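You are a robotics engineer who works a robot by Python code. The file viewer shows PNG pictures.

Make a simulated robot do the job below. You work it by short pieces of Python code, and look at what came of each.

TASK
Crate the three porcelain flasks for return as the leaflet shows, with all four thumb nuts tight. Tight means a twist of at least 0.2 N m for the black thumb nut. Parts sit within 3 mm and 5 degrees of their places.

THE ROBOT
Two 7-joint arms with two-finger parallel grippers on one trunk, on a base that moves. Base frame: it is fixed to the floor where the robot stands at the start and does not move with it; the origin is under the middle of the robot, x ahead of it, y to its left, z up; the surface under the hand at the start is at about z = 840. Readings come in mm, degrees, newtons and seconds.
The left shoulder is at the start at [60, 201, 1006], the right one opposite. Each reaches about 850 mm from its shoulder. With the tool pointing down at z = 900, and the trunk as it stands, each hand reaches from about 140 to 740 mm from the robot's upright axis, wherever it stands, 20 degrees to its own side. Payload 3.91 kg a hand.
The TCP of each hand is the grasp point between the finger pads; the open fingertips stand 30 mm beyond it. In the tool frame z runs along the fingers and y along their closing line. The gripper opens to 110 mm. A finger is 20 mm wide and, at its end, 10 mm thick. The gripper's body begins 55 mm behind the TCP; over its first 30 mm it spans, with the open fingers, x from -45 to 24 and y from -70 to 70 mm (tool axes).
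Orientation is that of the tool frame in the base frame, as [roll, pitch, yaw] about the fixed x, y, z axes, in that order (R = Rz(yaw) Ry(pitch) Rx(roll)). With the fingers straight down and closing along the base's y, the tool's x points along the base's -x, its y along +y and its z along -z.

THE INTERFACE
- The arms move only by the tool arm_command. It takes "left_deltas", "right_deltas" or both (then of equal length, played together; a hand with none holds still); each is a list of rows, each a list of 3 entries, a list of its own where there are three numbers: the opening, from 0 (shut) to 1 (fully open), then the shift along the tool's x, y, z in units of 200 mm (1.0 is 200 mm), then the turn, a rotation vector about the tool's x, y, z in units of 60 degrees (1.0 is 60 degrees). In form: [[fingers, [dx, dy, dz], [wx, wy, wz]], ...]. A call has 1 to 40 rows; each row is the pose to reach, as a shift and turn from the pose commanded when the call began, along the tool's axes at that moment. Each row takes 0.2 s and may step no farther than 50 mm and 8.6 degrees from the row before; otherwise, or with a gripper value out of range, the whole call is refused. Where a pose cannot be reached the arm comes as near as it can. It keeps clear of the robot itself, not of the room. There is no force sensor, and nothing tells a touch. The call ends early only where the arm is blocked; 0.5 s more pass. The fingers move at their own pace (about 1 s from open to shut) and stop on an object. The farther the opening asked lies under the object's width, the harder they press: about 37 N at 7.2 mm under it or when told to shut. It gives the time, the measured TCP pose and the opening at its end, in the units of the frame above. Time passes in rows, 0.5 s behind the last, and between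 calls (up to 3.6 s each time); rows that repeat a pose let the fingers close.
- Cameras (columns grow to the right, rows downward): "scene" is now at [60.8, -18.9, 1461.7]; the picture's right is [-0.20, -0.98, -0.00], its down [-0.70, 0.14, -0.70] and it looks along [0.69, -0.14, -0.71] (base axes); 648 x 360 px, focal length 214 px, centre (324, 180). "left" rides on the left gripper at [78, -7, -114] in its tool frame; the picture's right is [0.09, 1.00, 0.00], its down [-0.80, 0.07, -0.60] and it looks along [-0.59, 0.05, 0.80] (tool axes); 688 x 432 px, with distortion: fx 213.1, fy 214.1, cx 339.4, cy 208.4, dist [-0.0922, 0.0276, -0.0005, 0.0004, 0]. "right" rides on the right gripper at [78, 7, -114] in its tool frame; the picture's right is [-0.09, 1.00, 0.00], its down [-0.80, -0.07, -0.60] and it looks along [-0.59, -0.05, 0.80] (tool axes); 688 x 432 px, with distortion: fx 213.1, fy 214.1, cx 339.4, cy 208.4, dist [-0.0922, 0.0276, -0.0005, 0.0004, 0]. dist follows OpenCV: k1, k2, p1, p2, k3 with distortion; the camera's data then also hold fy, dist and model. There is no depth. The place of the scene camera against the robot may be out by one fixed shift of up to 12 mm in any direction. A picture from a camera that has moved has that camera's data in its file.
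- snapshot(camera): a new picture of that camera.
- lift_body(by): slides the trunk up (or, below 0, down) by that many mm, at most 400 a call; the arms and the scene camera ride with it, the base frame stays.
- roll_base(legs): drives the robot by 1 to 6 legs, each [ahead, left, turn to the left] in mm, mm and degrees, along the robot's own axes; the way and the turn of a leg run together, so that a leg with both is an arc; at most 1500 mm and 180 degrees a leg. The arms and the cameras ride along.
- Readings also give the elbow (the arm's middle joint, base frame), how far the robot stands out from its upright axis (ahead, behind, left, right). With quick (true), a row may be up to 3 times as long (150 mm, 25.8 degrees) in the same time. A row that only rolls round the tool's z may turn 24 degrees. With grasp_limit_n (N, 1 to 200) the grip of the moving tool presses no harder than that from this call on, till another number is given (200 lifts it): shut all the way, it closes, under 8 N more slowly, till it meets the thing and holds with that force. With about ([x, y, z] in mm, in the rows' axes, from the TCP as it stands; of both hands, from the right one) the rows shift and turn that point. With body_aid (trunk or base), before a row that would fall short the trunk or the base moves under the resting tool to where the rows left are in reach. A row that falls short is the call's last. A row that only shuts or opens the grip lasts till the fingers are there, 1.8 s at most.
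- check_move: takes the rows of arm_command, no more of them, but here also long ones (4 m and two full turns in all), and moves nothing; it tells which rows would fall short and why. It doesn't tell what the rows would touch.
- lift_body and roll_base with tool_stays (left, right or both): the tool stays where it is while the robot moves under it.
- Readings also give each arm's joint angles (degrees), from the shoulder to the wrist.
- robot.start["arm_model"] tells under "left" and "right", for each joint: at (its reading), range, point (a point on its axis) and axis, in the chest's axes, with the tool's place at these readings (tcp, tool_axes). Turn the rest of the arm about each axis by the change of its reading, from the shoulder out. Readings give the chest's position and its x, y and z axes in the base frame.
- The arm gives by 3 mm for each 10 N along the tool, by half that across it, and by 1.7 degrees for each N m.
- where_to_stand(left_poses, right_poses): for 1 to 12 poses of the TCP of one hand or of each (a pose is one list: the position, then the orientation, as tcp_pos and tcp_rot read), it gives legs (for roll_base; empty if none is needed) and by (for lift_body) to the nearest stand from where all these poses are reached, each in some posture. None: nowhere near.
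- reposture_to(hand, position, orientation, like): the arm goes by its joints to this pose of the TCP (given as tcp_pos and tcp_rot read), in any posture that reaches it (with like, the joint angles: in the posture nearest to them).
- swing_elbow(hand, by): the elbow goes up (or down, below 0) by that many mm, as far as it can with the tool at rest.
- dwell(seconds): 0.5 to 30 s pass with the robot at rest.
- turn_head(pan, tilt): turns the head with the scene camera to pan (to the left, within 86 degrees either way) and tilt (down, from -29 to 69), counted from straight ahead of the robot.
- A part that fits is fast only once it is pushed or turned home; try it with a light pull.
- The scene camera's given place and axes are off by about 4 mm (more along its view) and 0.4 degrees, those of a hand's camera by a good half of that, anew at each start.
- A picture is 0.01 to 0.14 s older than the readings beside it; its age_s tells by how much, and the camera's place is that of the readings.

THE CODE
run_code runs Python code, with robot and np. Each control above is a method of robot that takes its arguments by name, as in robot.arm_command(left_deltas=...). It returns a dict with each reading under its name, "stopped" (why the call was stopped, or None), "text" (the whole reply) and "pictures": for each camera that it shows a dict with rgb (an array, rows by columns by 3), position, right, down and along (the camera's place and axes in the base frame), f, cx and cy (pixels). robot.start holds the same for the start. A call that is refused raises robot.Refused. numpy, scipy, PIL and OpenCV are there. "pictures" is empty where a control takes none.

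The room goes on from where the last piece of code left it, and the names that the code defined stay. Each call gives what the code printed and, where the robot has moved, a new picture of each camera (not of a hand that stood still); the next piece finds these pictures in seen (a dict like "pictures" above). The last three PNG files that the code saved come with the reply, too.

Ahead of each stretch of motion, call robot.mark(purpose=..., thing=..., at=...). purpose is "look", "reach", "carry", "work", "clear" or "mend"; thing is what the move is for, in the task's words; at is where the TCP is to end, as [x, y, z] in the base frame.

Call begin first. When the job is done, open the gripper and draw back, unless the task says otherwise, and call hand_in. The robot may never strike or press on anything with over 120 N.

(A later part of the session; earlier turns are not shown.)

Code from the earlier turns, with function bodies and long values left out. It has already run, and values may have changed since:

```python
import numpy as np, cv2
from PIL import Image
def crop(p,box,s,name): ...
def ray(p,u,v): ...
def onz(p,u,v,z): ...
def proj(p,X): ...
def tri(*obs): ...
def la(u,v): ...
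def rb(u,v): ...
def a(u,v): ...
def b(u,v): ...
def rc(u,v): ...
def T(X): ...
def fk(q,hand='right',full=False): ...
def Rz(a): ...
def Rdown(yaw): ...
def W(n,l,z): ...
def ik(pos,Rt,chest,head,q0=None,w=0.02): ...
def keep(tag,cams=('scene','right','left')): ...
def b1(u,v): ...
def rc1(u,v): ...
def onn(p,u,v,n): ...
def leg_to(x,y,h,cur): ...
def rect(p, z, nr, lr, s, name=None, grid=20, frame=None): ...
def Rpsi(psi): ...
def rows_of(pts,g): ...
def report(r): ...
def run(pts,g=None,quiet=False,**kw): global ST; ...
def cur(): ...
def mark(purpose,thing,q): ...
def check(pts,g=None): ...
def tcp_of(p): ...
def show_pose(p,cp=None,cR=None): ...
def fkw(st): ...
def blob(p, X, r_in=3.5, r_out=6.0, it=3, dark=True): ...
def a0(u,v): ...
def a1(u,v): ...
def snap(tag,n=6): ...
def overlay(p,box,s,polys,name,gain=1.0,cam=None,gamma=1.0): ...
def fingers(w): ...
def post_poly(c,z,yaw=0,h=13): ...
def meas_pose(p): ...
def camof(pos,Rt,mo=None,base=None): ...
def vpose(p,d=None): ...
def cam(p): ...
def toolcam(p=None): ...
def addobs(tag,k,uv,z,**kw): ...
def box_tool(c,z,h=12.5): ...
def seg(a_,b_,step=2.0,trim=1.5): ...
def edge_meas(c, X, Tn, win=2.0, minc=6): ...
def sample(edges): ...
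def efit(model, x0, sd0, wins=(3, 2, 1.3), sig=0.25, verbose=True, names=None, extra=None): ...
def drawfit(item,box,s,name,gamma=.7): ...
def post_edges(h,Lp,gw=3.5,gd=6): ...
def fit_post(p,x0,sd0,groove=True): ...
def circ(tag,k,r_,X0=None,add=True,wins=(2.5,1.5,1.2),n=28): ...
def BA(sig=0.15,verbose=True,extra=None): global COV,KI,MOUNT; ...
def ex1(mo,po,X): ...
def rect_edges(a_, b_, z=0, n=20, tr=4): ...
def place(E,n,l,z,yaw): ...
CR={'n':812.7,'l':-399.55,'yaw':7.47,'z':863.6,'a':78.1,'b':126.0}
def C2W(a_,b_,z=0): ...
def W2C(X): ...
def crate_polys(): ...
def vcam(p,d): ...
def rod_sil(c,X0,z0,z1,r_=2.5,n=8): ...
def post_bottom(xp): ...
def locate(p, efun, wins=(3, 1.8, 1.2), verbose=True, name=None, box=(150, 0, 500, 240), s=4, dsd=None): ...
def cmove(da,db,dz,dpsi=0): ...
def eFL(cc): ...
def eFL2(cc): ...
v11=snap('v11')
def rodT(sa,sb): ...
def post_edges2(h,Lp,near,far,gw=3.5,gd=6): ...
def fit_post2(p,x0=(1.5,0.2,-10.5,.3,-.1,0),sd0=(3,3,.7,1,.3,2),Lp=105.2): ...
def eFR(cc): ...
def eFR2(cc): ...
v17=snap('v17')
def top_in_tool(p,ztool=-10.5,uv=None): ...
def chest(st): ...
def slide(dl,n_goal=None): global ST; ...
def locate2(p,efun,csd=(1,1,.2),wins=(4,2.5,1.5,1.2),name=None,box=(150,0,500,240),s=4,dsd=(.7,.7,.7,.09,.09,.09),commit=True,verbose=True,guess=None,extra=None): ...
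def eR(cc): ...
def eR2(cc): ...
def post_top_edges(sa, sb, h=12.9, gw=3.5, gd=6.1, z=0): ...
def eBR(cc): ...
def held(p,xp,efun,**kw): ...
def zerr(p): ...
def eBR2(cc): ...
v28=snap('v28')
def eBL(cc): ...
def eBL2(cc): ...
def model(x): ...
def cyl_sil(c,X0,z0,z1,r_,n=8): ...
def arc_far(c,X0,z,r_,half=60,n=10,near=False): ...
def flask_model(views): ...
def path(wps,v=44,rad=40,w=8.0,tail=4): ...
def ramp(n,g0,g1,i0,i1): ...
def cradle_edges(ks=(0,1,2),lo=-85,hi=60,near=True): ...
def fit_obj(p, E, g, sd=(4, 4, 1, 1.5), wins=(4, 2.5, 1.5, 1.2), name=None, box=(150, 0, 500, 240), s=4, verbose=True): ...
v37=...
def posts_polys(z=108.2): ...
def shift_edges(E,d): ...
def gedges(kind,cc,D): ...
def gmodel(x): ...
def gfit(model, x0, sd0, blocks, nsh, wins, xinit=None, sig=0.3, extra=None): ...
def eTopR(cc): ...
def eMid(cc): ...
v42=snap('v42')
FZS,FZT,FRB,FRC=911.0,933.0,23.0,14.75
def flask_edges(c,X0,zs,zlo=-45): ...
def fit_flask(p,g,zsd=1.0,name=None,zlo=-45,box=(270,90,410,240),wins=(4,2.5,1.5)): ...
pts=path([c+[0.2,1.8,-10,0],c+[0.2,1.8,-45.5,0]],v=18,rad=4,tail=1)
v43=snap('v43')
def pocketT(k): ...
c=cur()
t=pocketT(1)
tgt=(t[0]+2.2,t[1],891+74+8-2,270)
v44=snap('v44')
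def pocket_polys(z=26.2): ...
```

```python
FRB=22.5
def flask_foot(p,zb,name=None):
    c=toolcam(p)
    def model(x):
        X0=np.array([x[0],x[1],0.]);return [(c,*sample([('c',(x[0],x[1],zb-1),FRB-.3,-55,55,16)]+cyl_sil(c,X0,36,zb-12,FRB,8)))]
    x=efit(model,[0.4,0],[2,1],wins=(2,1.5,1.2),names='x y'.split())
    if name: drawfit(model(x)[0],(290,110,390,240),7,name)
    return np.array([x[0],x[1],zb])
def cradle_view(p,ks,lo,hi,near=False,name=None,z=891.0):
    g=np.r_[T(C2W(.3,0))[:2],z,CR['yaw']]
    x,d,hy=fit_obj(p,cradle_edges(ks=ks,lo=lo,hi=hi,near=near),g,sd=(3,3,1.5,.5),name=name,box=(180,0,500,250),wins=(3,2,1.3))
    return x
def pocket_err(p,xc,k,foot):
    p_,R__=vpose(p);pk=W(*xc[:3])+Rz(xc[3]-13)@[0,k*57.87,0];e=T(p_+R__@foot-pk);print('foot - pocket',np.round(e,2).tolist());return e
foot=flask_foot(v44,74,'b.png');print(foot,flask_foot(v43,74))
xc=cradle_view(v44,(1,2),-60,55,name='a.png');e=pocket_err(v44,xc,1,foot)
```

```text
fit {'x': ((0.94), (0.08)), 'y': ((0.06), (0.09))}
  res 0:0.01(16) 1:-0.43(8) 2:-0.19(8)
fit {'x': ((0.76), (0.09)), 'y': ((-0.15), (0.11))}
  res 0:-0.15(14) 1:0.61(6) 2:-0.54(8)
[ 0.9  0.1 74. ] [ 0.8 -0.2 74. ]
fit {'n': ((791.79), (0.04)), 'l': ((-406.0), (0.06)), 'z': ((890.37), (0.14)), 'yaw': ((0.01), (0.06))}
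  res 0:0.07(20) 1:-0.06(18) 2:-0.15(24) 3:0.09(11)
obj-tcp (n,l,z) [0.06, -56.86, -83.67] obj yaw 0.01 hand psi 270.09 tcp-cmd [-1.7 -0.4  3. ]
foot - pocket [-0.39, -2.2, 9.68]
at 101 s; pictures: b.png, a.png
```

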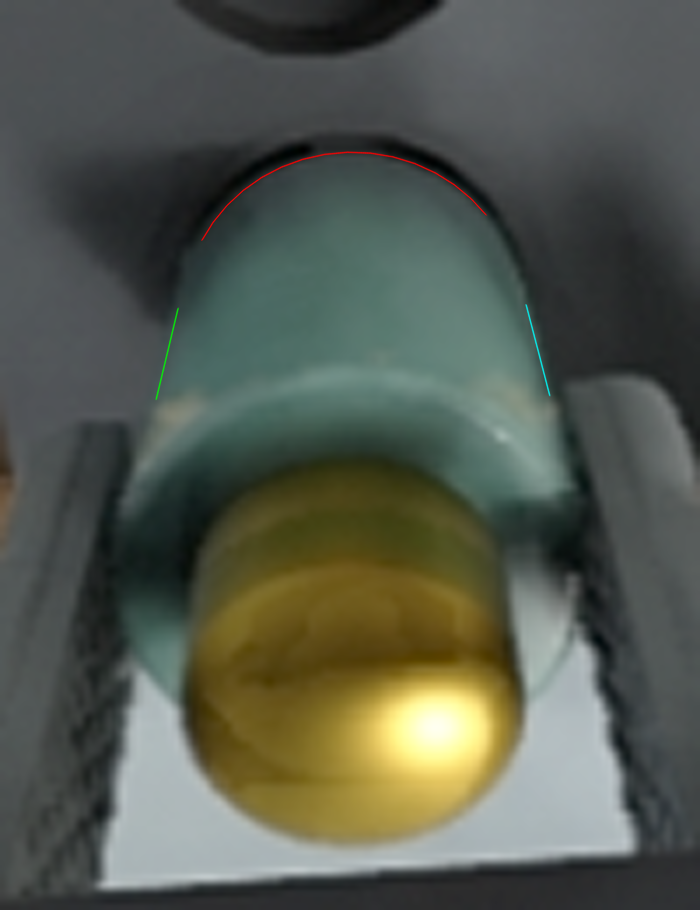

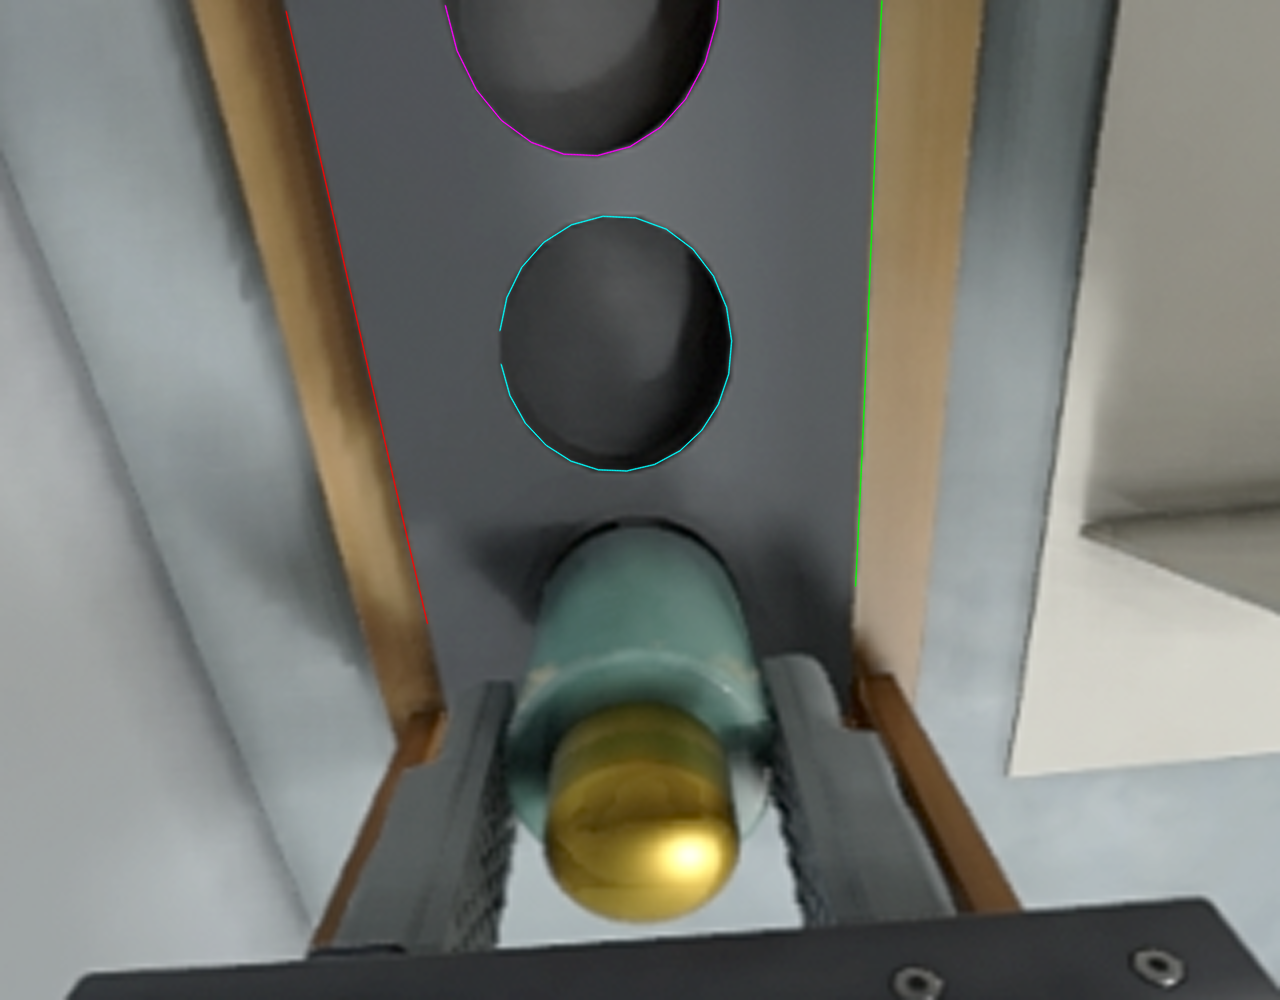

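```python
c=toolcam(v37)
def model(x): return [(c,*sample([('c',(-1.1,0,8.7+x[0]),24.05,150,215,14)]))]
x=efit(model,[23],[5],wins=(4,2,1.3));PD=x[0]
run(path([cur()+[0.4,2.0,-4,0],cur()+[0.4,2.0,-18,0]],v=8,rad=2,tail=1))
v45=snap('v45');print('z lag',zerr(v45))
foot2=flask_foot(v45,74)
xc=cradle_view(v45,(1,2),-60,40,name='a.png');e=pocket_err(v45,xc,1,foot)
```

```text
fit {0: ((27.55), (0.43))}
  res 0:-0.06(6)
t 101.9 stopped None cmd [ 793.8 -346.7  953. ] 270.0 meas-cmd [-1.6  0.   2.1] rot [-0.2, -0.1, 0.0] w 44.5 
  q [45.0, 34.9, -52.3, 89.5, 33.9, 50.4, -127.6] elbow [ 601.2 -199.1 1356.8] chest z 1145.2
z lag 1.071595404278355
fit {'x': ((0.62), (0.11)), 'y': ((0.05), (0.09))}
  res 0:-0.08(16) 1:0.65(8) 2:-0.46(8)
fit {'n': ((791.66), (0.04)), 'l': ((-405.18), (0.05)), 'z': ((889.83), (0.13)), 'yaw': ((-0.14), (0.07))}
  res 0:0.09(19) 1:-0.09(17) 2:-0.17(24) 3:0.04(10)
obj-tcp (n,l,z) [-1.5, -59.05, -64.24] obj yaw -0.14 hand psi 270.01 tcp-cmd [-0.7  0.6  1.1]
foot - pocket [1.03, 0.02, -9.76]
at 102 s; pictures: scene, right, a.png
```

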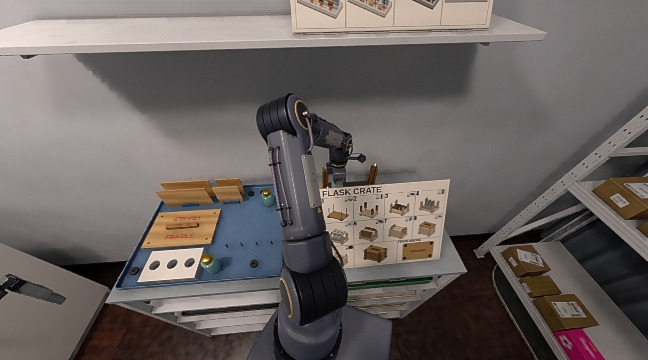

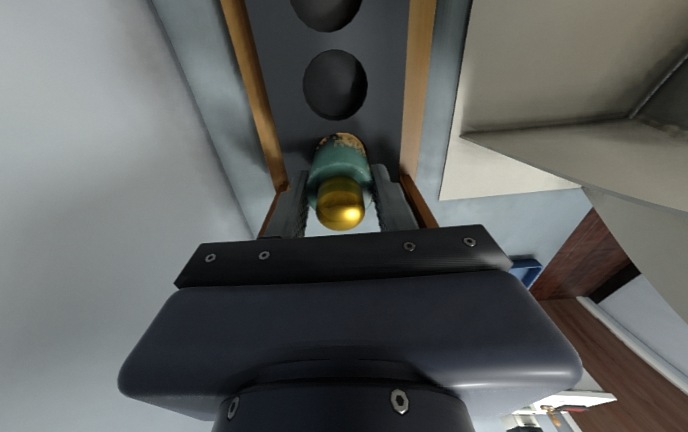

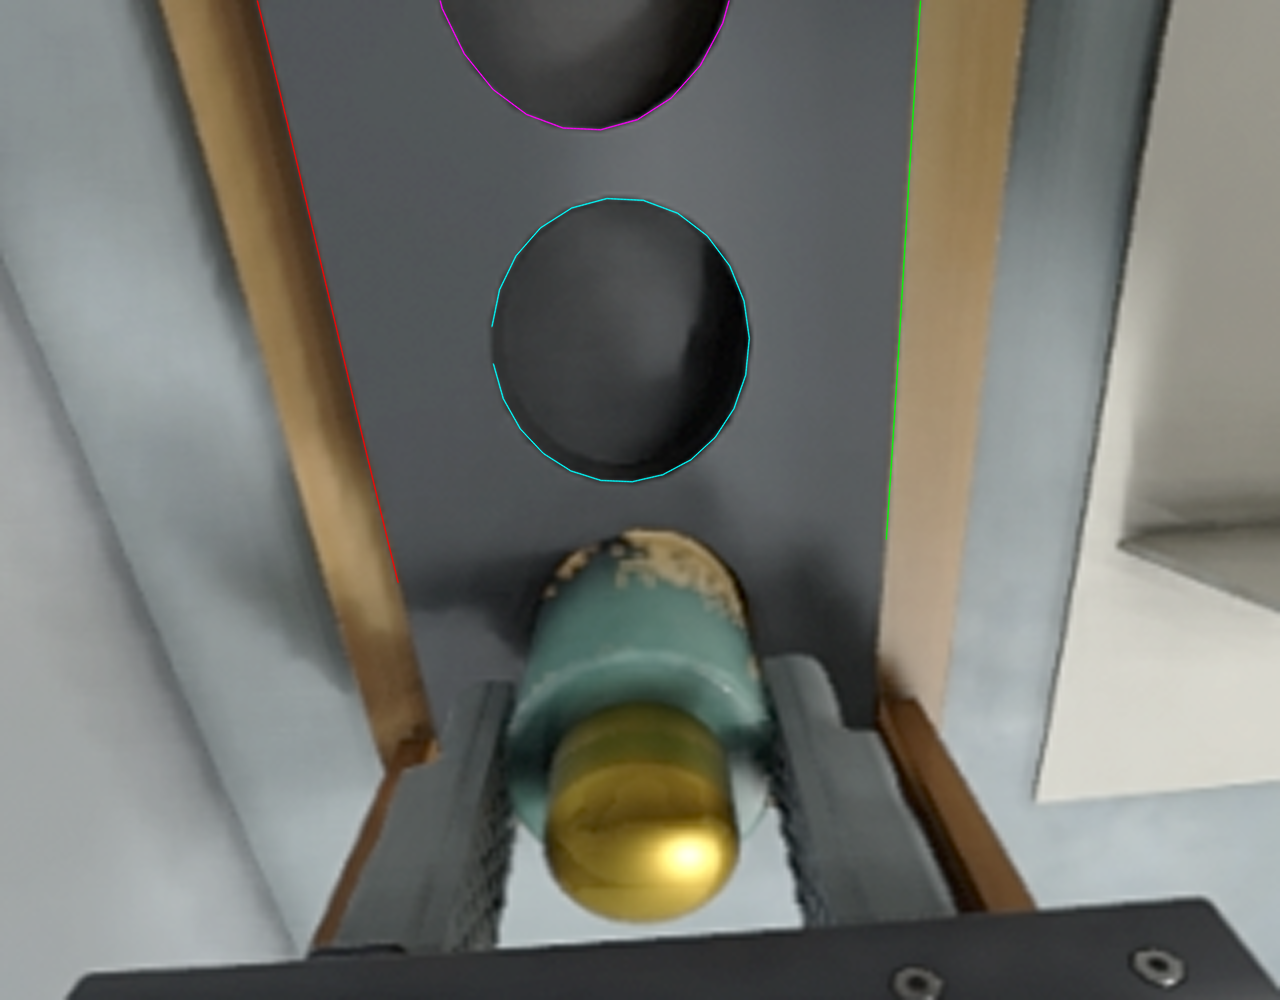

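```python
def ring(cn,r_=24.05): return [cn+r_*np.array([np.cos(a_),np.sin(a_),0]) for a_ in np.linspace(0,2*np.pi,40)]
ims=[]
for p,k,box in [(v17,-1,(190,65,280,145)),(v28,-1,(210,125,300,205)),(v11,0,(180,68,270,148))]:
    cn=W(684.6,-19.6,869.2)+Rz(-4.5-13)@[0,k*57.87,0]
    a_=overlay(cam(p),box,5,[],None,gamma=.55);b_=overlay(cam(p),box,5,[ring(cn-[0,0,d_]) for d_ in (0,14,18,22)],None,gamma=.55);ims.append(np.vstack([a_,b_]))
Image.fromarray(np.hstack(ims)).save('a.png')
```

```text
at 102 s; pictures: a.png
```

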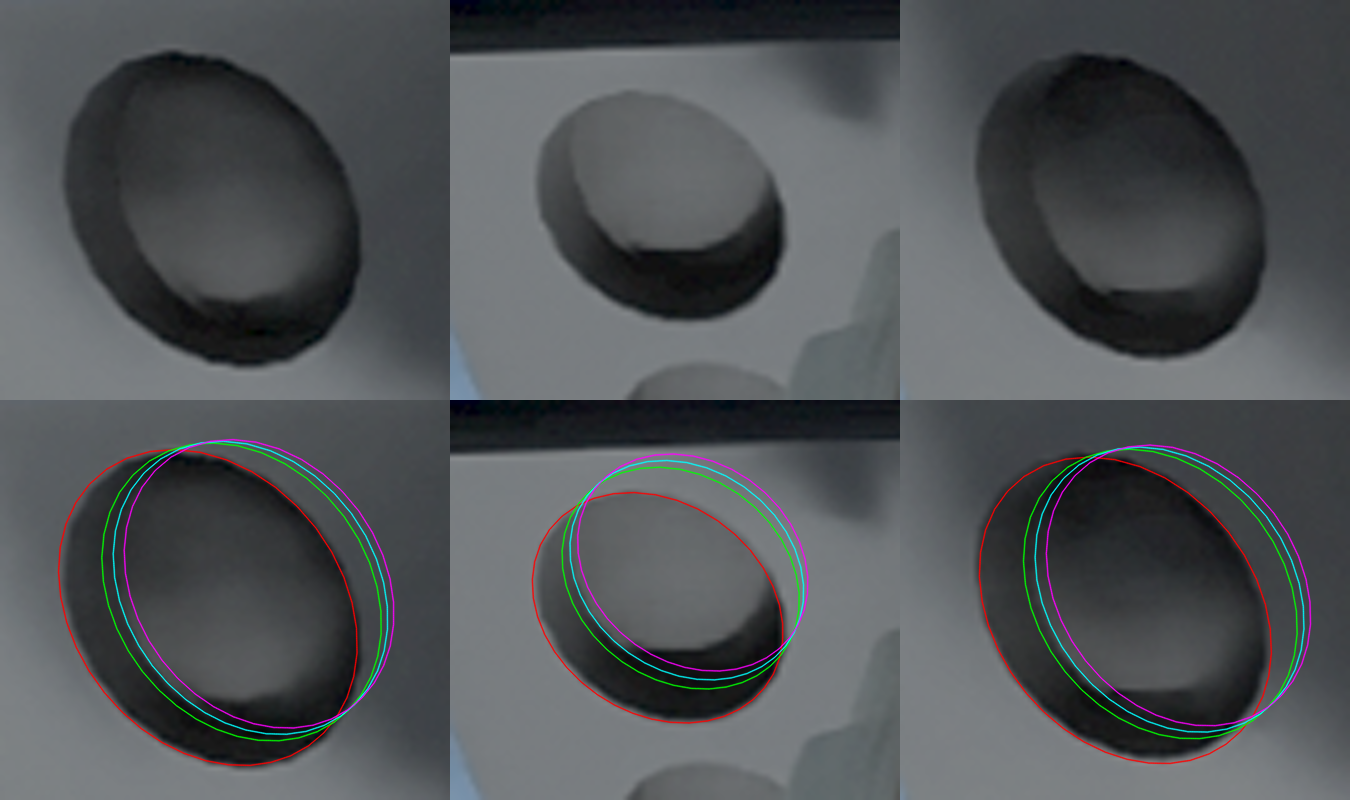

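```python
run(path([cur()+[-0.9,0,-9.5,0]],v=6,tail=1))
v46=snap('v46',3);print('z lag',zerr(v46))
mark('clear','porcelain flask',cur()+[0,0,100,0])
run([cur()],[0.54])
v47=snap('v47',3);print('z lag',zerr(v47))
x,d=fit_flask(v47,np.r_[T(vpose(v47)[0])[:2],939],zsd=3,zlo=-30,name='a.png',box=(270,100,410,250))
c=cur();tgt=(786.5,-52.3,950,270)
mark('reach','porcelain flask',(784,-52,917))
pts=path([(c[0],c[1],1045,c[3]),(786.5,-52.3,1045,270),tgt],rad=[30,45],v=42)
run(pts,0.56)
v48=snap('v48');show_pose(v48)
x,d=fit_flask(v48,[784,-52,FZS-.3],zsd=.5,name='b.png')
```

```text
t 102.7 stopped None cmd [ 792.9 -346.7  943.5] 270.0 meas-cmd [-2.5  0.3  3.3] rot [0.0, -0.3, 0.1] w 44.5 
  q [45.6, 35.4, -51.5, 90.0, 34.6, 49.2, -128.3] elbow [ 603.4 -198.9 1354.4] chest z 1145.3
z lag 3.628123449798295
t 103.5 stopped None cmd [ 792.9 -346.7  943.5] 270.0 meas-cmd [-2.8  0.4  0.5] rot [0.0, -0.3, 0.1] w 59.5 
  q [45.8, 35.5, -51.4, 90.2, 34.7, 48.9, -128.5] elbow [ 603.4 -200.7 1357.6] chest z 1145.2
z lag 1.4283256697610796
fit {'n': ((791.19), (0.04)), 'l': ((-347.81), (0.15)), 'zs': ((942.09), (0.22))}
  res 0:-0.00(12) 1:-0.02(10) 2:-0.14(6) 3:0.26(6) 4:-0.11(7) 5:-0.04(7)
flask-tcp [0.94, -1.26, -2.84] tool [1.24, -0.94, 2.84]
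t 106.9 stopped None cmd [786.5 -52.3 950. ] 270.0 meas-cmd [-2.4 -0.7  3.4] rot [-0.2, 0.0, 0.0] w 61.7 
  q [9.4, 45.1, -54.0, 85.3, 28.8, 50.8, -87.2] elbow [ 540.7  -65.5 1357.6] chest z 1146.0
cam-derived tcp-cmd [-2.2 -0.8  2.6] rotvec(n,l,z) [0.08, 0.22, -0.02]
fit {'n': ((784.3), (0.04)), 'l': ((-54.71), (0.14)), 'zs': ((912.89), (0.28))}
  res 0:0.14(12) 1:-0.01(10) 2:-0.07(6) 3:-0.10(6) 4:0.02(8) 5:0.01(8)
flask-tcp [0.07, -1.7, -40.1] tool [1.73, -0.22, 40.1]
at 107 s; pictures: scene, right, a.png, b.png
```

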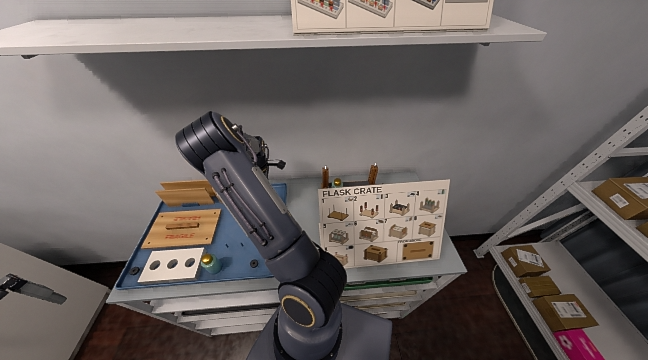

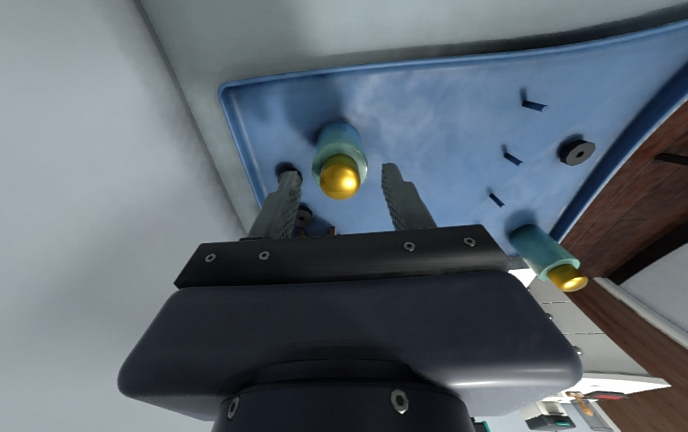

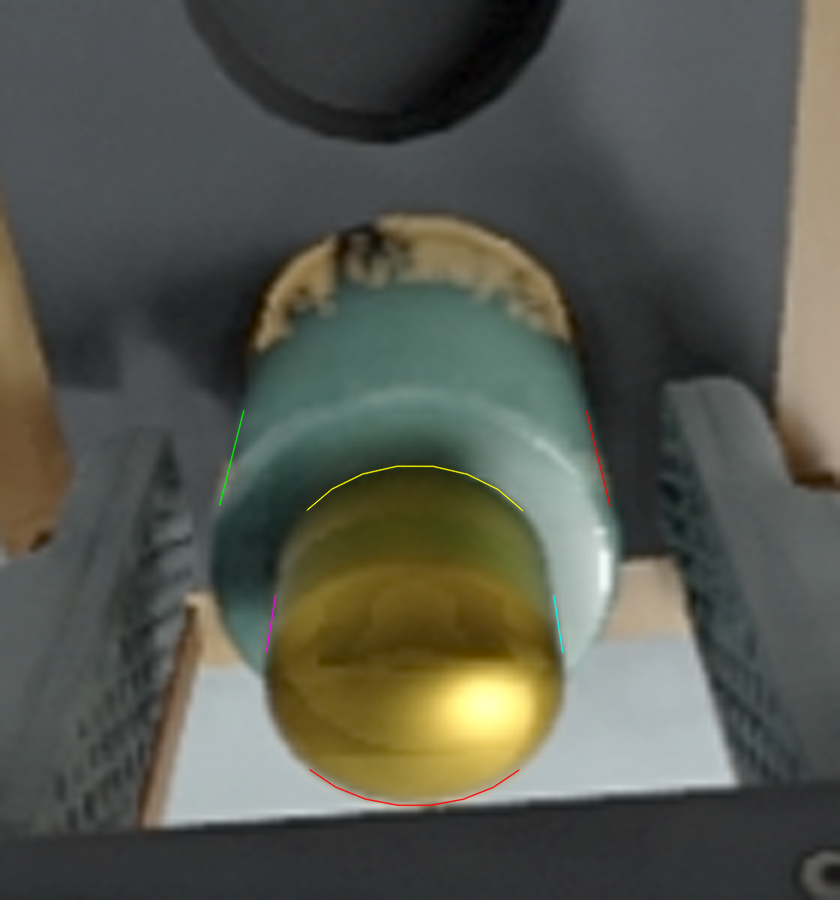

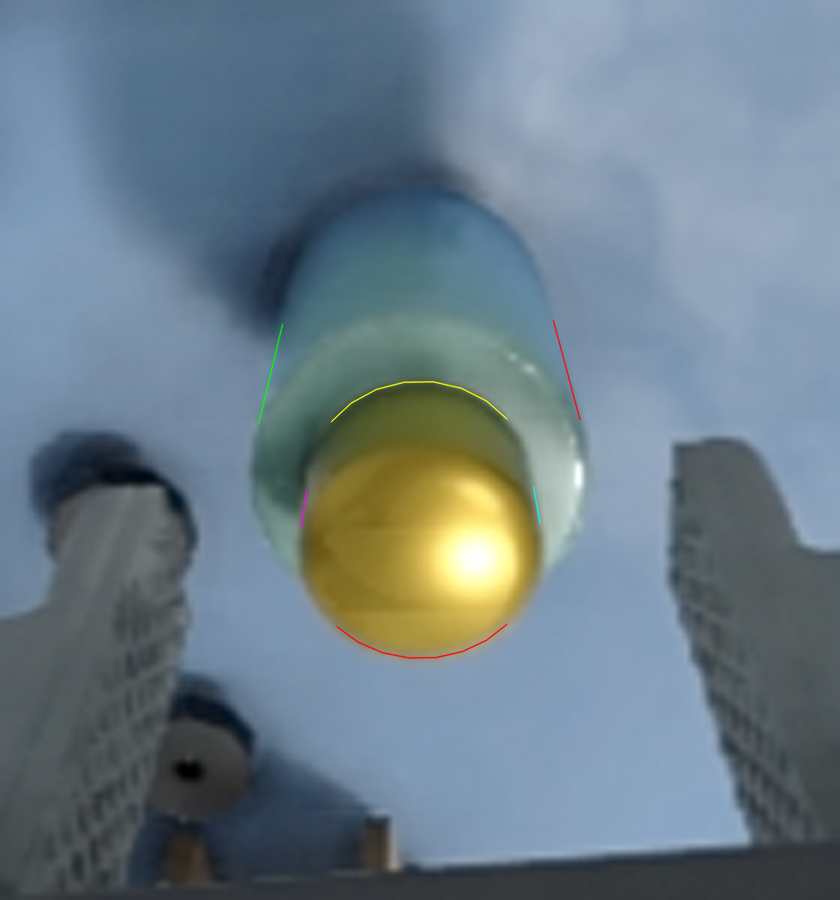

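```python
c=cur()
pts=path([c+[0,-0.7,-35.5,0]],v=18,tail=1)
run(pts,ramp(len(pts),0.56,0.50,0,len(pts)-1),quiet=True)
run([cur()],[0.0])
v49=snap('v49',3);zb=T(vpose(v49)[0])[2]-843;print(zb)
c=cur();t=pocketT(0);tgt=(t[0]+2.2,t[1]+1.5,890+zb+8-2,270)
mark('carry','porcelain flask',(t[0],t[1],945))
run(path([(c[0],c[1],1062,c[3]),(tgt[0],tgt[1],1062,270),tgt],rad=[55,30],v=40))
v50=snap('v50');show_pose(v50)
foot=flask_foot(v50,zb,'b.png');print(foot)
xc=cradle_view(v50,(2,),-85,0,near=True,name='a.png');e=pocket_err(v50,xc,0,foot)
```

```text
t 109.8 stopped None cmd [786.5 -53.  914.5] 270.0 meas-cmd [-3.4 -1.   3.3] rot [-0.4, -0.2, 0.1] w 45.3 
  q [12.7, 48.5, -50.8, 85.1, 30.5, 47.1, -88.3] elbow [ 554.4  -61.6 1335.4] chest z 1146.1
74.05107287410237
t 113.8 stopped None cmd [ 793.2 -405.1  970.1] 270.0 meas-cmd [-2.6 -0.9  3.1] rot [-0.2, -0.3, 0.1] w 45.5 
  q [52.9, 34.4, -53.1, 84.9, 35.2, 55.8, -134.3] elbow [ 607.5 -225.  1357.7] chest z 1144.6
cam-derived tcp-cmd [-0.  -0.2  3.7] rotvec(n,l,z) [-0.22, 0.21, 0.1]
fit {'x': ((0.11), (0.08)), 'y': ((-0.97), (0.08))}
  res 0:0.01(16) 1:0.03(8) 2:0.09(8)
[ 0.1 -1.  74.1]
fit {'n': ((790.58), (0.07)), 'l': ((-406.66), (0.05)), 'z': ((889.4), (0.15)), 'yaw': ((-0.05), (0.07))}
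  res 0:0.11(20) 1:-0.06(20) 2:-0.17(20) 3:-0.22(24)
obj-tcp (n,l,z) [-1.37, -1.07, -84.09] obj yaw -0.05 hand psi 270.1 tcp-cmd [-1.3 -0.5  3.4]
foot - pocket [2.07, 0.63, 10.04]
at 114 s; pictures: scene, right, b.png, a.png
```

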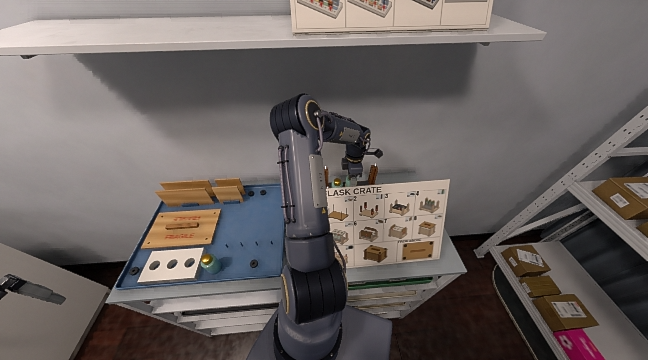

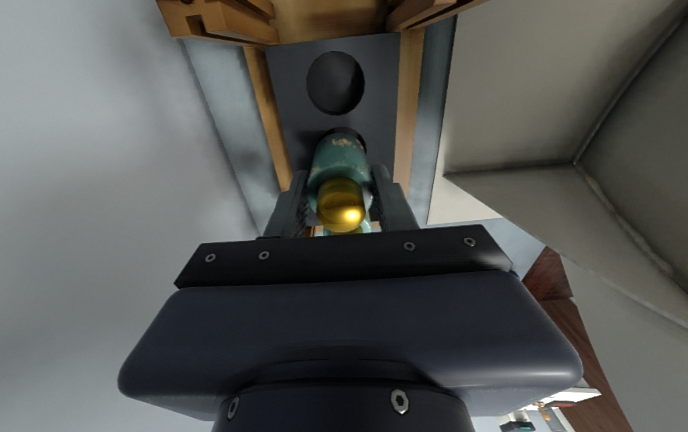

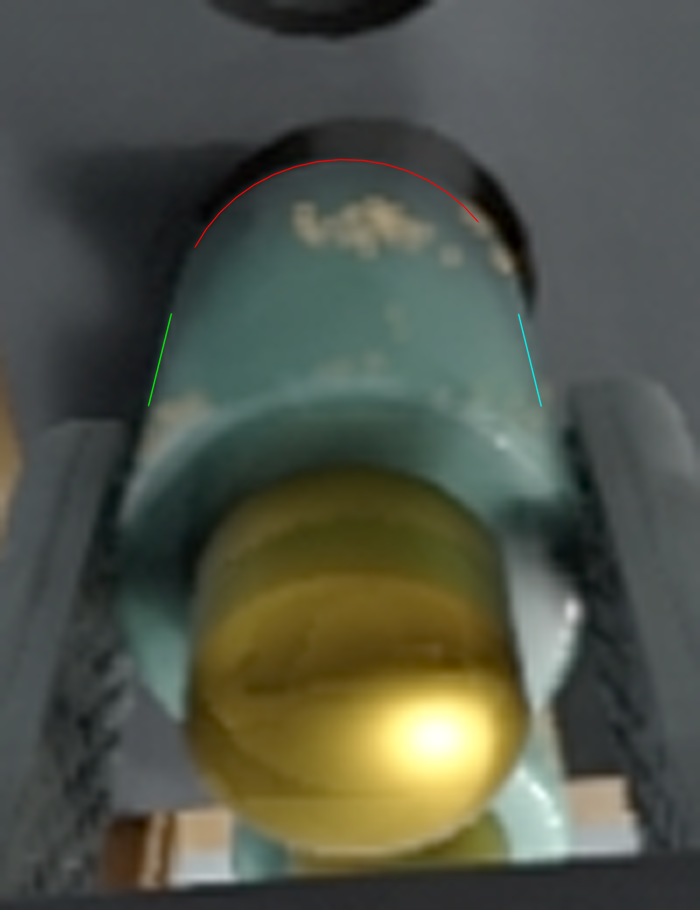

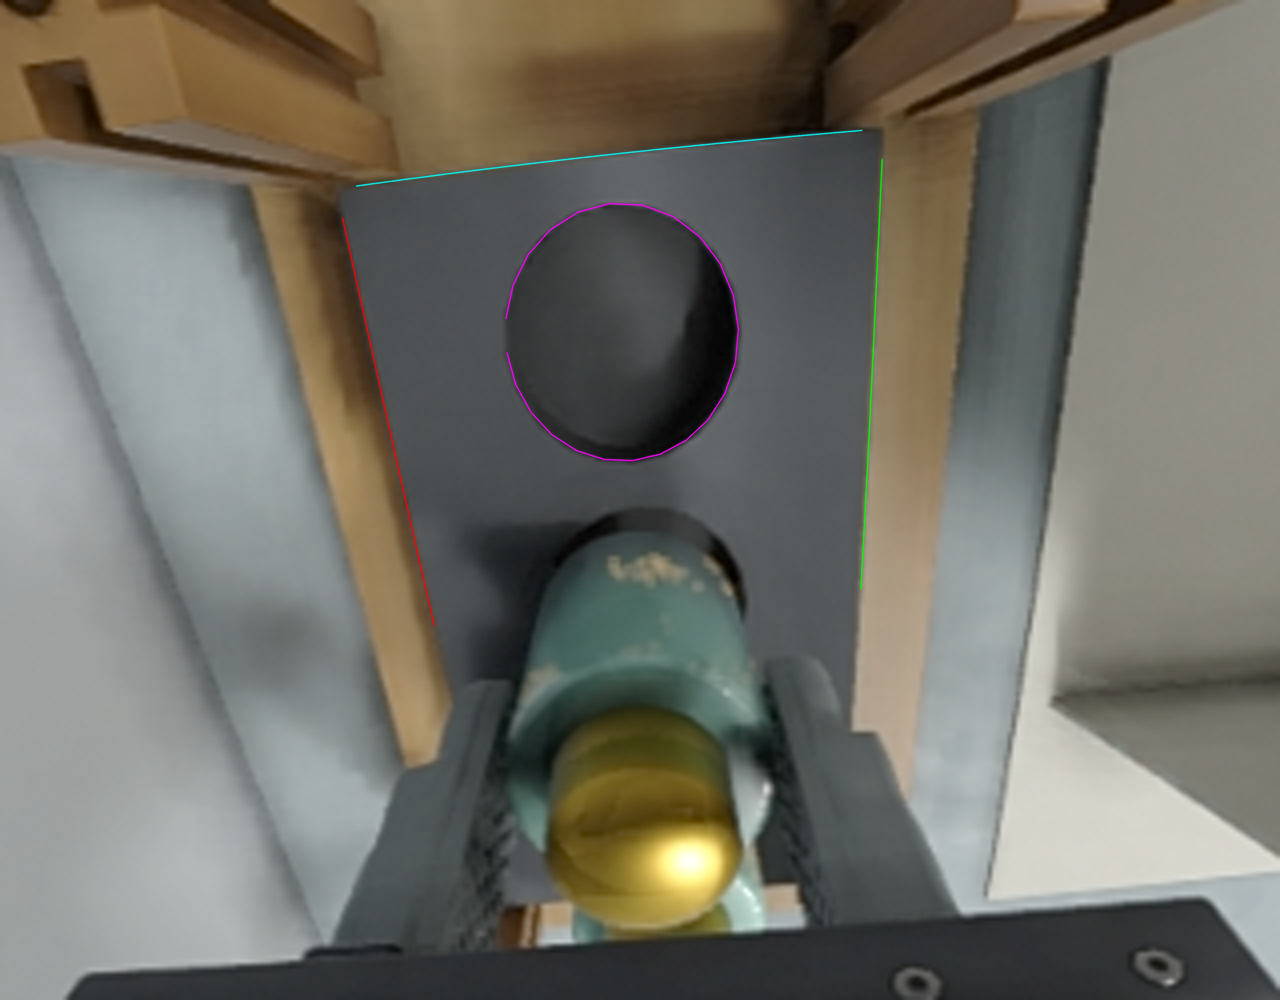

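```python
c=cur();run(path([c+[-e[0],-e[1],-4,0],c+[-e[0],-e[1],-17,0]],v=8,rad=2,tail=1))
v51=snap('v51',4);print('z lag',zerr(v51))
xc=cradle_view(v51,(2,),-85,-10,near=True,name='a.png');e=pocket_err(v51,xc,0,foot)
if e[2]<-4.5:
    run(path([cur()+[-e[0]*.7,-e[1]*.7,-(18+e[2])-0.7,0]],v=6,tail=1),quiet=True)
    mark('clear','porcelain flask',cur()+[0,0,100,0])
    run([cur()],[0.54])
    v52=snap('v52',3);print('z lag',zerr(v52))
    x,d=fit_flask(v52,np.r_[T(vpose(v52)[0])[:2],941],zsd=3,zlo=-30,name='b.png',box=(270,100,410,250))
```

```text
t 114.9 stopped None cmd [ 791.2 -405.7  953.1] 270.0 meas-cmd [-3.3  0.   2. ] rot [-0.3, -0.3, 0.1] w 45.5 
  q [54.2, 35.9, -51.5, 85.7, 36.5, 53.5, -135.4] elbow [ 611.6 -226.9 1348.4] chest z 1144.6
z lag 2.673116204467078
fit {'n': ((790.84), (0.07)), 'l': ((-406.23), (0.04)), 'z': ((890.14), (0.13)), 'yaw': ((-0.17), (0.07))}
  res 0:0.07(20) 1:-0.12(20) 2:-0.05(20) 3:-0.17(24)
obj-tcp (n,l,z) [1.38, -0.85, -65.59] obj yaw -0.17 hand psi 270.06 tcp-cmd [-1.7  0.3  2.7]
foot - pocket [-0.77, 0.45, -8.46]
t 116.8 stopped None cmd [ 791.7 -406.   942.8] 270.0 meas-cmd [-3.  -0.8  3.2] rot [-0.2, -0.3, 0.1] w 59.4 
  q [55.1, 36.9, -50.4, 85.9, 37.4, 52.3, -136.1] elbow [ 613.  -225.7 1342.1] chest z 1144.6
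z lag 2.4923892656341877
fit {'n': ((791.05), (0.05)), 'l': ((-407.82), (0.16)), 'zs': ((943.32), (0.2))}
  res 0:0.30(6) 1:-0.09(12) 2:-0.16(6) 3:0.10(6) 4:0.25(6) 5:0.02(8)
flask-tcp [2.16, -1.4, -1.98] tool [1.39, -2.16, 1.98]
at 117 s; pictures: scene, right, a.png, b.png
```

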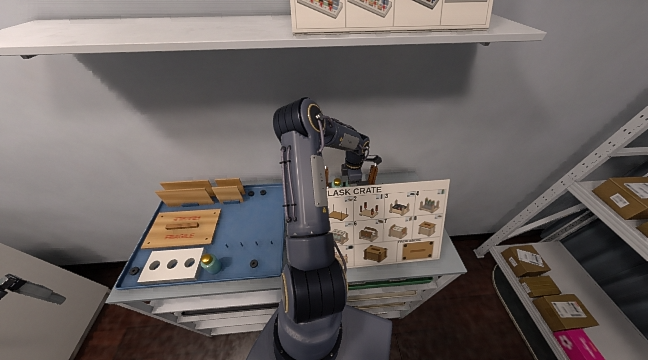

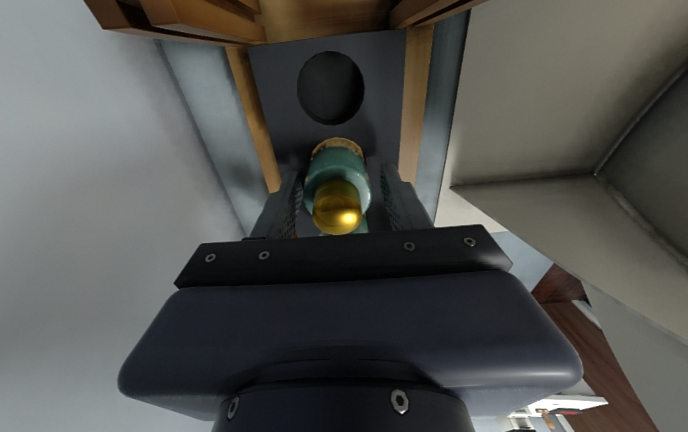

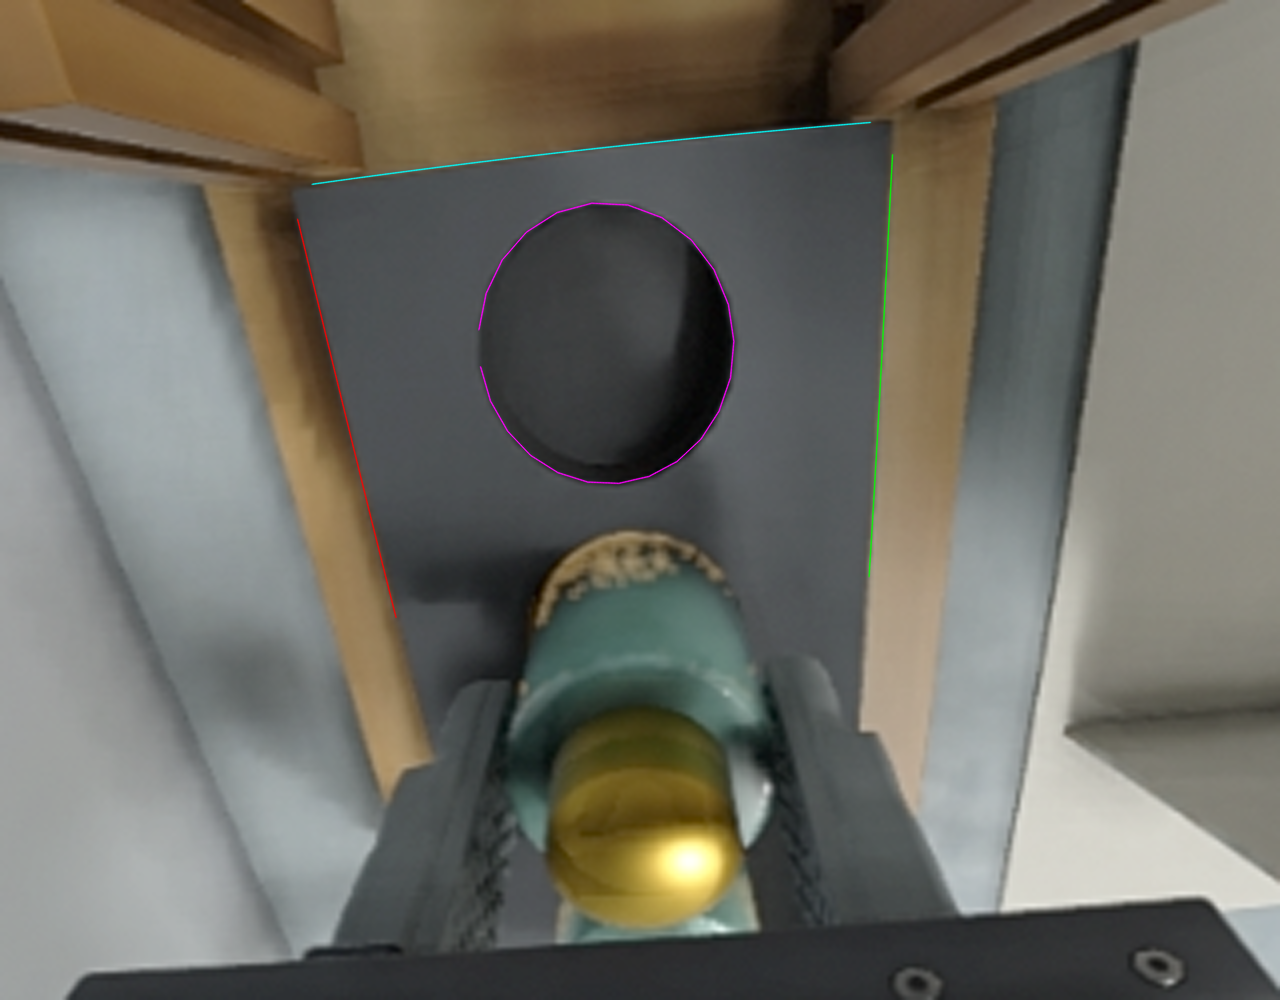

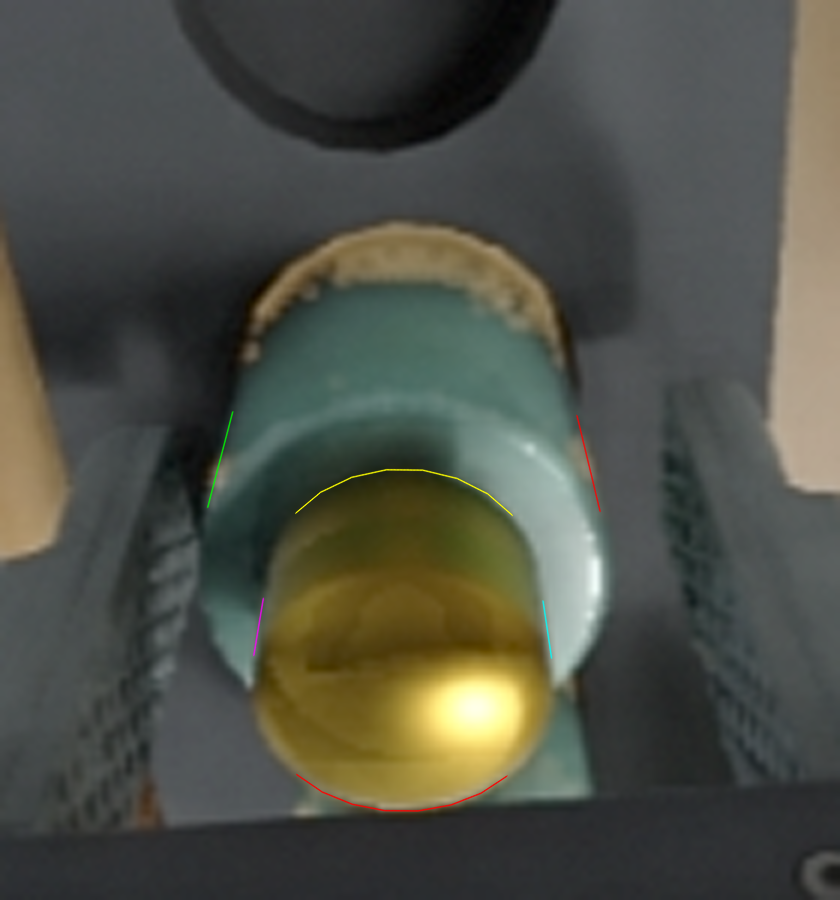

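```python
c=cur();tgt=(519.3,108.0,950,270)
mark('reach','porcelain flask',(516.7,108.5,917))
pts=path([(c[0],c[1],1045,c[3]),(770,-170,1045,270),(519.3,108,1020,270),tgt],rad=[30,70,40])
run(pts,0.56)
v53=snap('v53');show_pose(v53)
x,d=fit_flask(v53,[516.7,108.5,912],zsd=.5,name='b.png')
```

```text
t 122.1 stopped None cmd [519.3 108.  950. ] 270.0 meas-cmd [-3.5  0.3  2.8] rot [-0.1, -0.2, 0.0] w 61.5 
  q [-36.1, 51.3, -55.0, 107.1, 32.0, 39.8, -53.0] elbow [ 358.2  -14.1 1397.7] chest z 1144.9
cam-derived tcp-cmd [-3.   1.3  3. ] rotvec(n,l,z) [-0.04, 0.04, -0.01]
fit {'n': ((517.12), (0.05)), 'l': ((108.14), (0.16)), 'zs': ((912.78), (0.32))}
  res 0:-1.16(6) 1:0.02(10) 2:0.05(6) 3:0.03(6) 4:-0.10(8) 5:-0.06(8)
flask-tcp [1.07, -0.67, -40.14] tool [0.58, -1.12, 40.14]
at 122 s; pictures: scene, right, b.png
```

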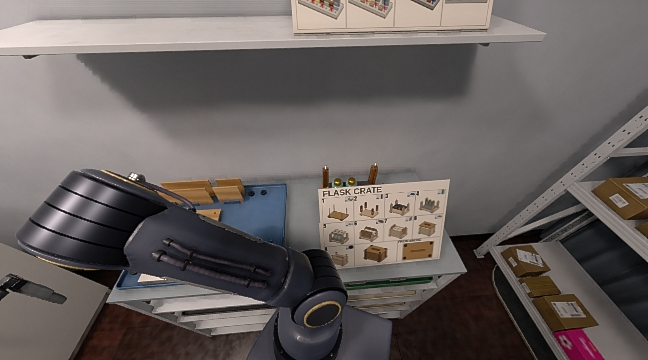

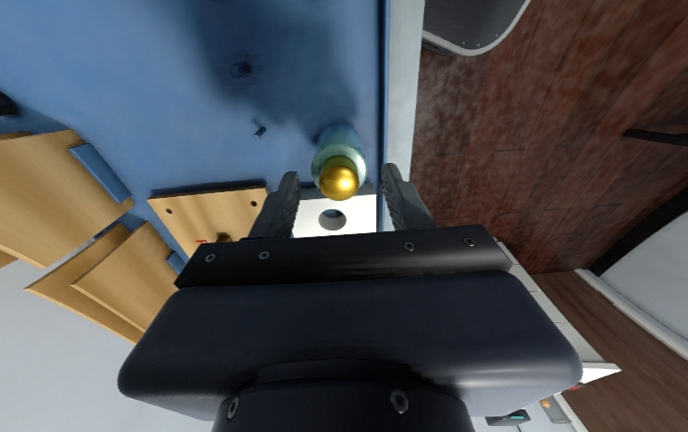

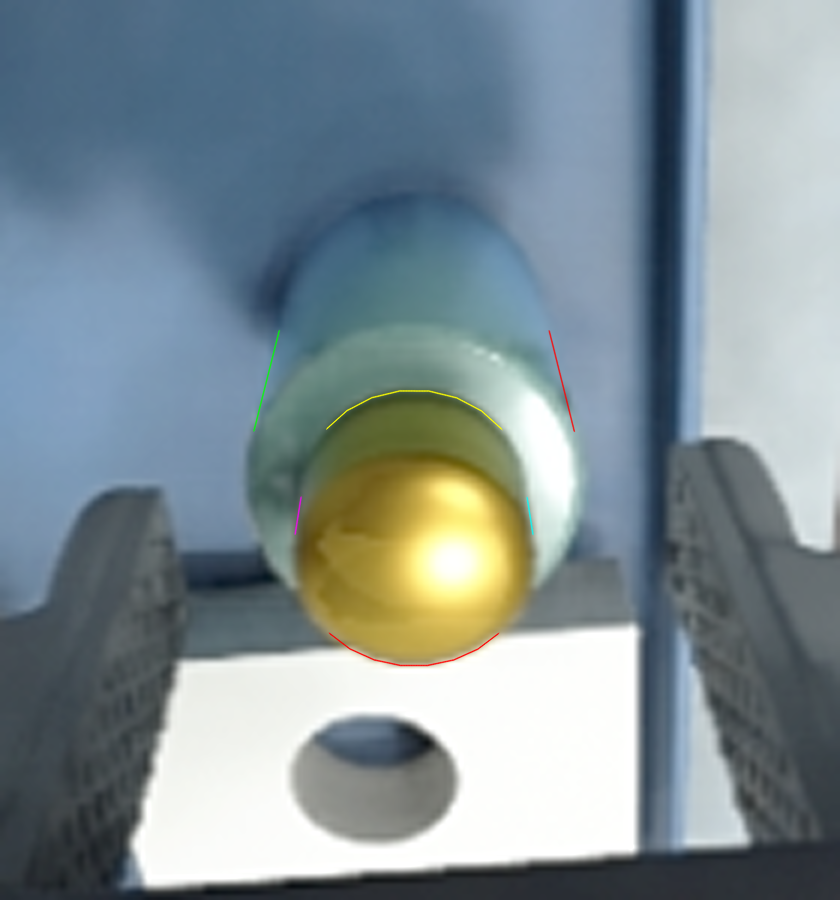

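```python
c=cur()
pts=path([c+[0.9,0,-35.5,0]],v=18,tail=1)
run(pts,ramp(len(pts),0.56,0.50,0,len(pts)-1),quiet=True)
run([cur()],[0.0])
v54=snap('v54',3);zb=T(vpose(v54)[0])[2]-843;print(zb)
c=cur();t=pocketT(-1);tgt=(t[0]+1.5,t[1]+1.5,890+zb+8-2,270)
mark('carry','porcelain flask',(t[0],t[1],945))
run(path([(c[0],c[1],1030,c[3]),(tgt[0]-10,-190,1064,270),(tgt[0],tgt[1],1064,270),tgt],rad=[55,70,30]))
v55=snap('v55');show_pose(v55)
foot=flask_foot(v55,zb,'b.png');print(foot)
overlay(cam(v55),(180,0,500,250),4,pocket_polys(25),'a.png',gamma=.7)
```

```text
t 124.6 stopped None cmd [520.2 108.  914.5] 270.0 meas-cmd [-3.6  1.   1.9] rot [-0.3, -0.2, 0.1] w 45.6 
  q [-31.6, 54.9, -50.9, 106.8, 35.5, 35.4, -56.0] elbow [ 369.8    4.5 1381.4] chest z 1144.9
73.60709423473713
t 130.2 stopped None cmd [ 792.4 -462.9  969.6] 270.0 meas-cmd [-1.6 -1.1  1.6] rot [-0.5, -0.1, 0.1] w 45.2 
  q [62.5, 37.6, -52.5, 78.8, 39.1, 60.0, -141.4] elbow [ 621.7 -254.7 1333.8] chest z 1144.3
cam-derived tcp-cmd [0.3 0.3 2.5] rotvec(n,l,z) [-0.05, 0.4, -0.03]
fit {'x': ((-0.42), (0.08)), 'y': ((-0.78), (0.08))}
  res 0:0.07(16) 1:-0.11(8) 2:0.95(7)
[-0.4 -0.8 73.6]
at 130 s; pictures: scene, right, b.png, a.png
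```

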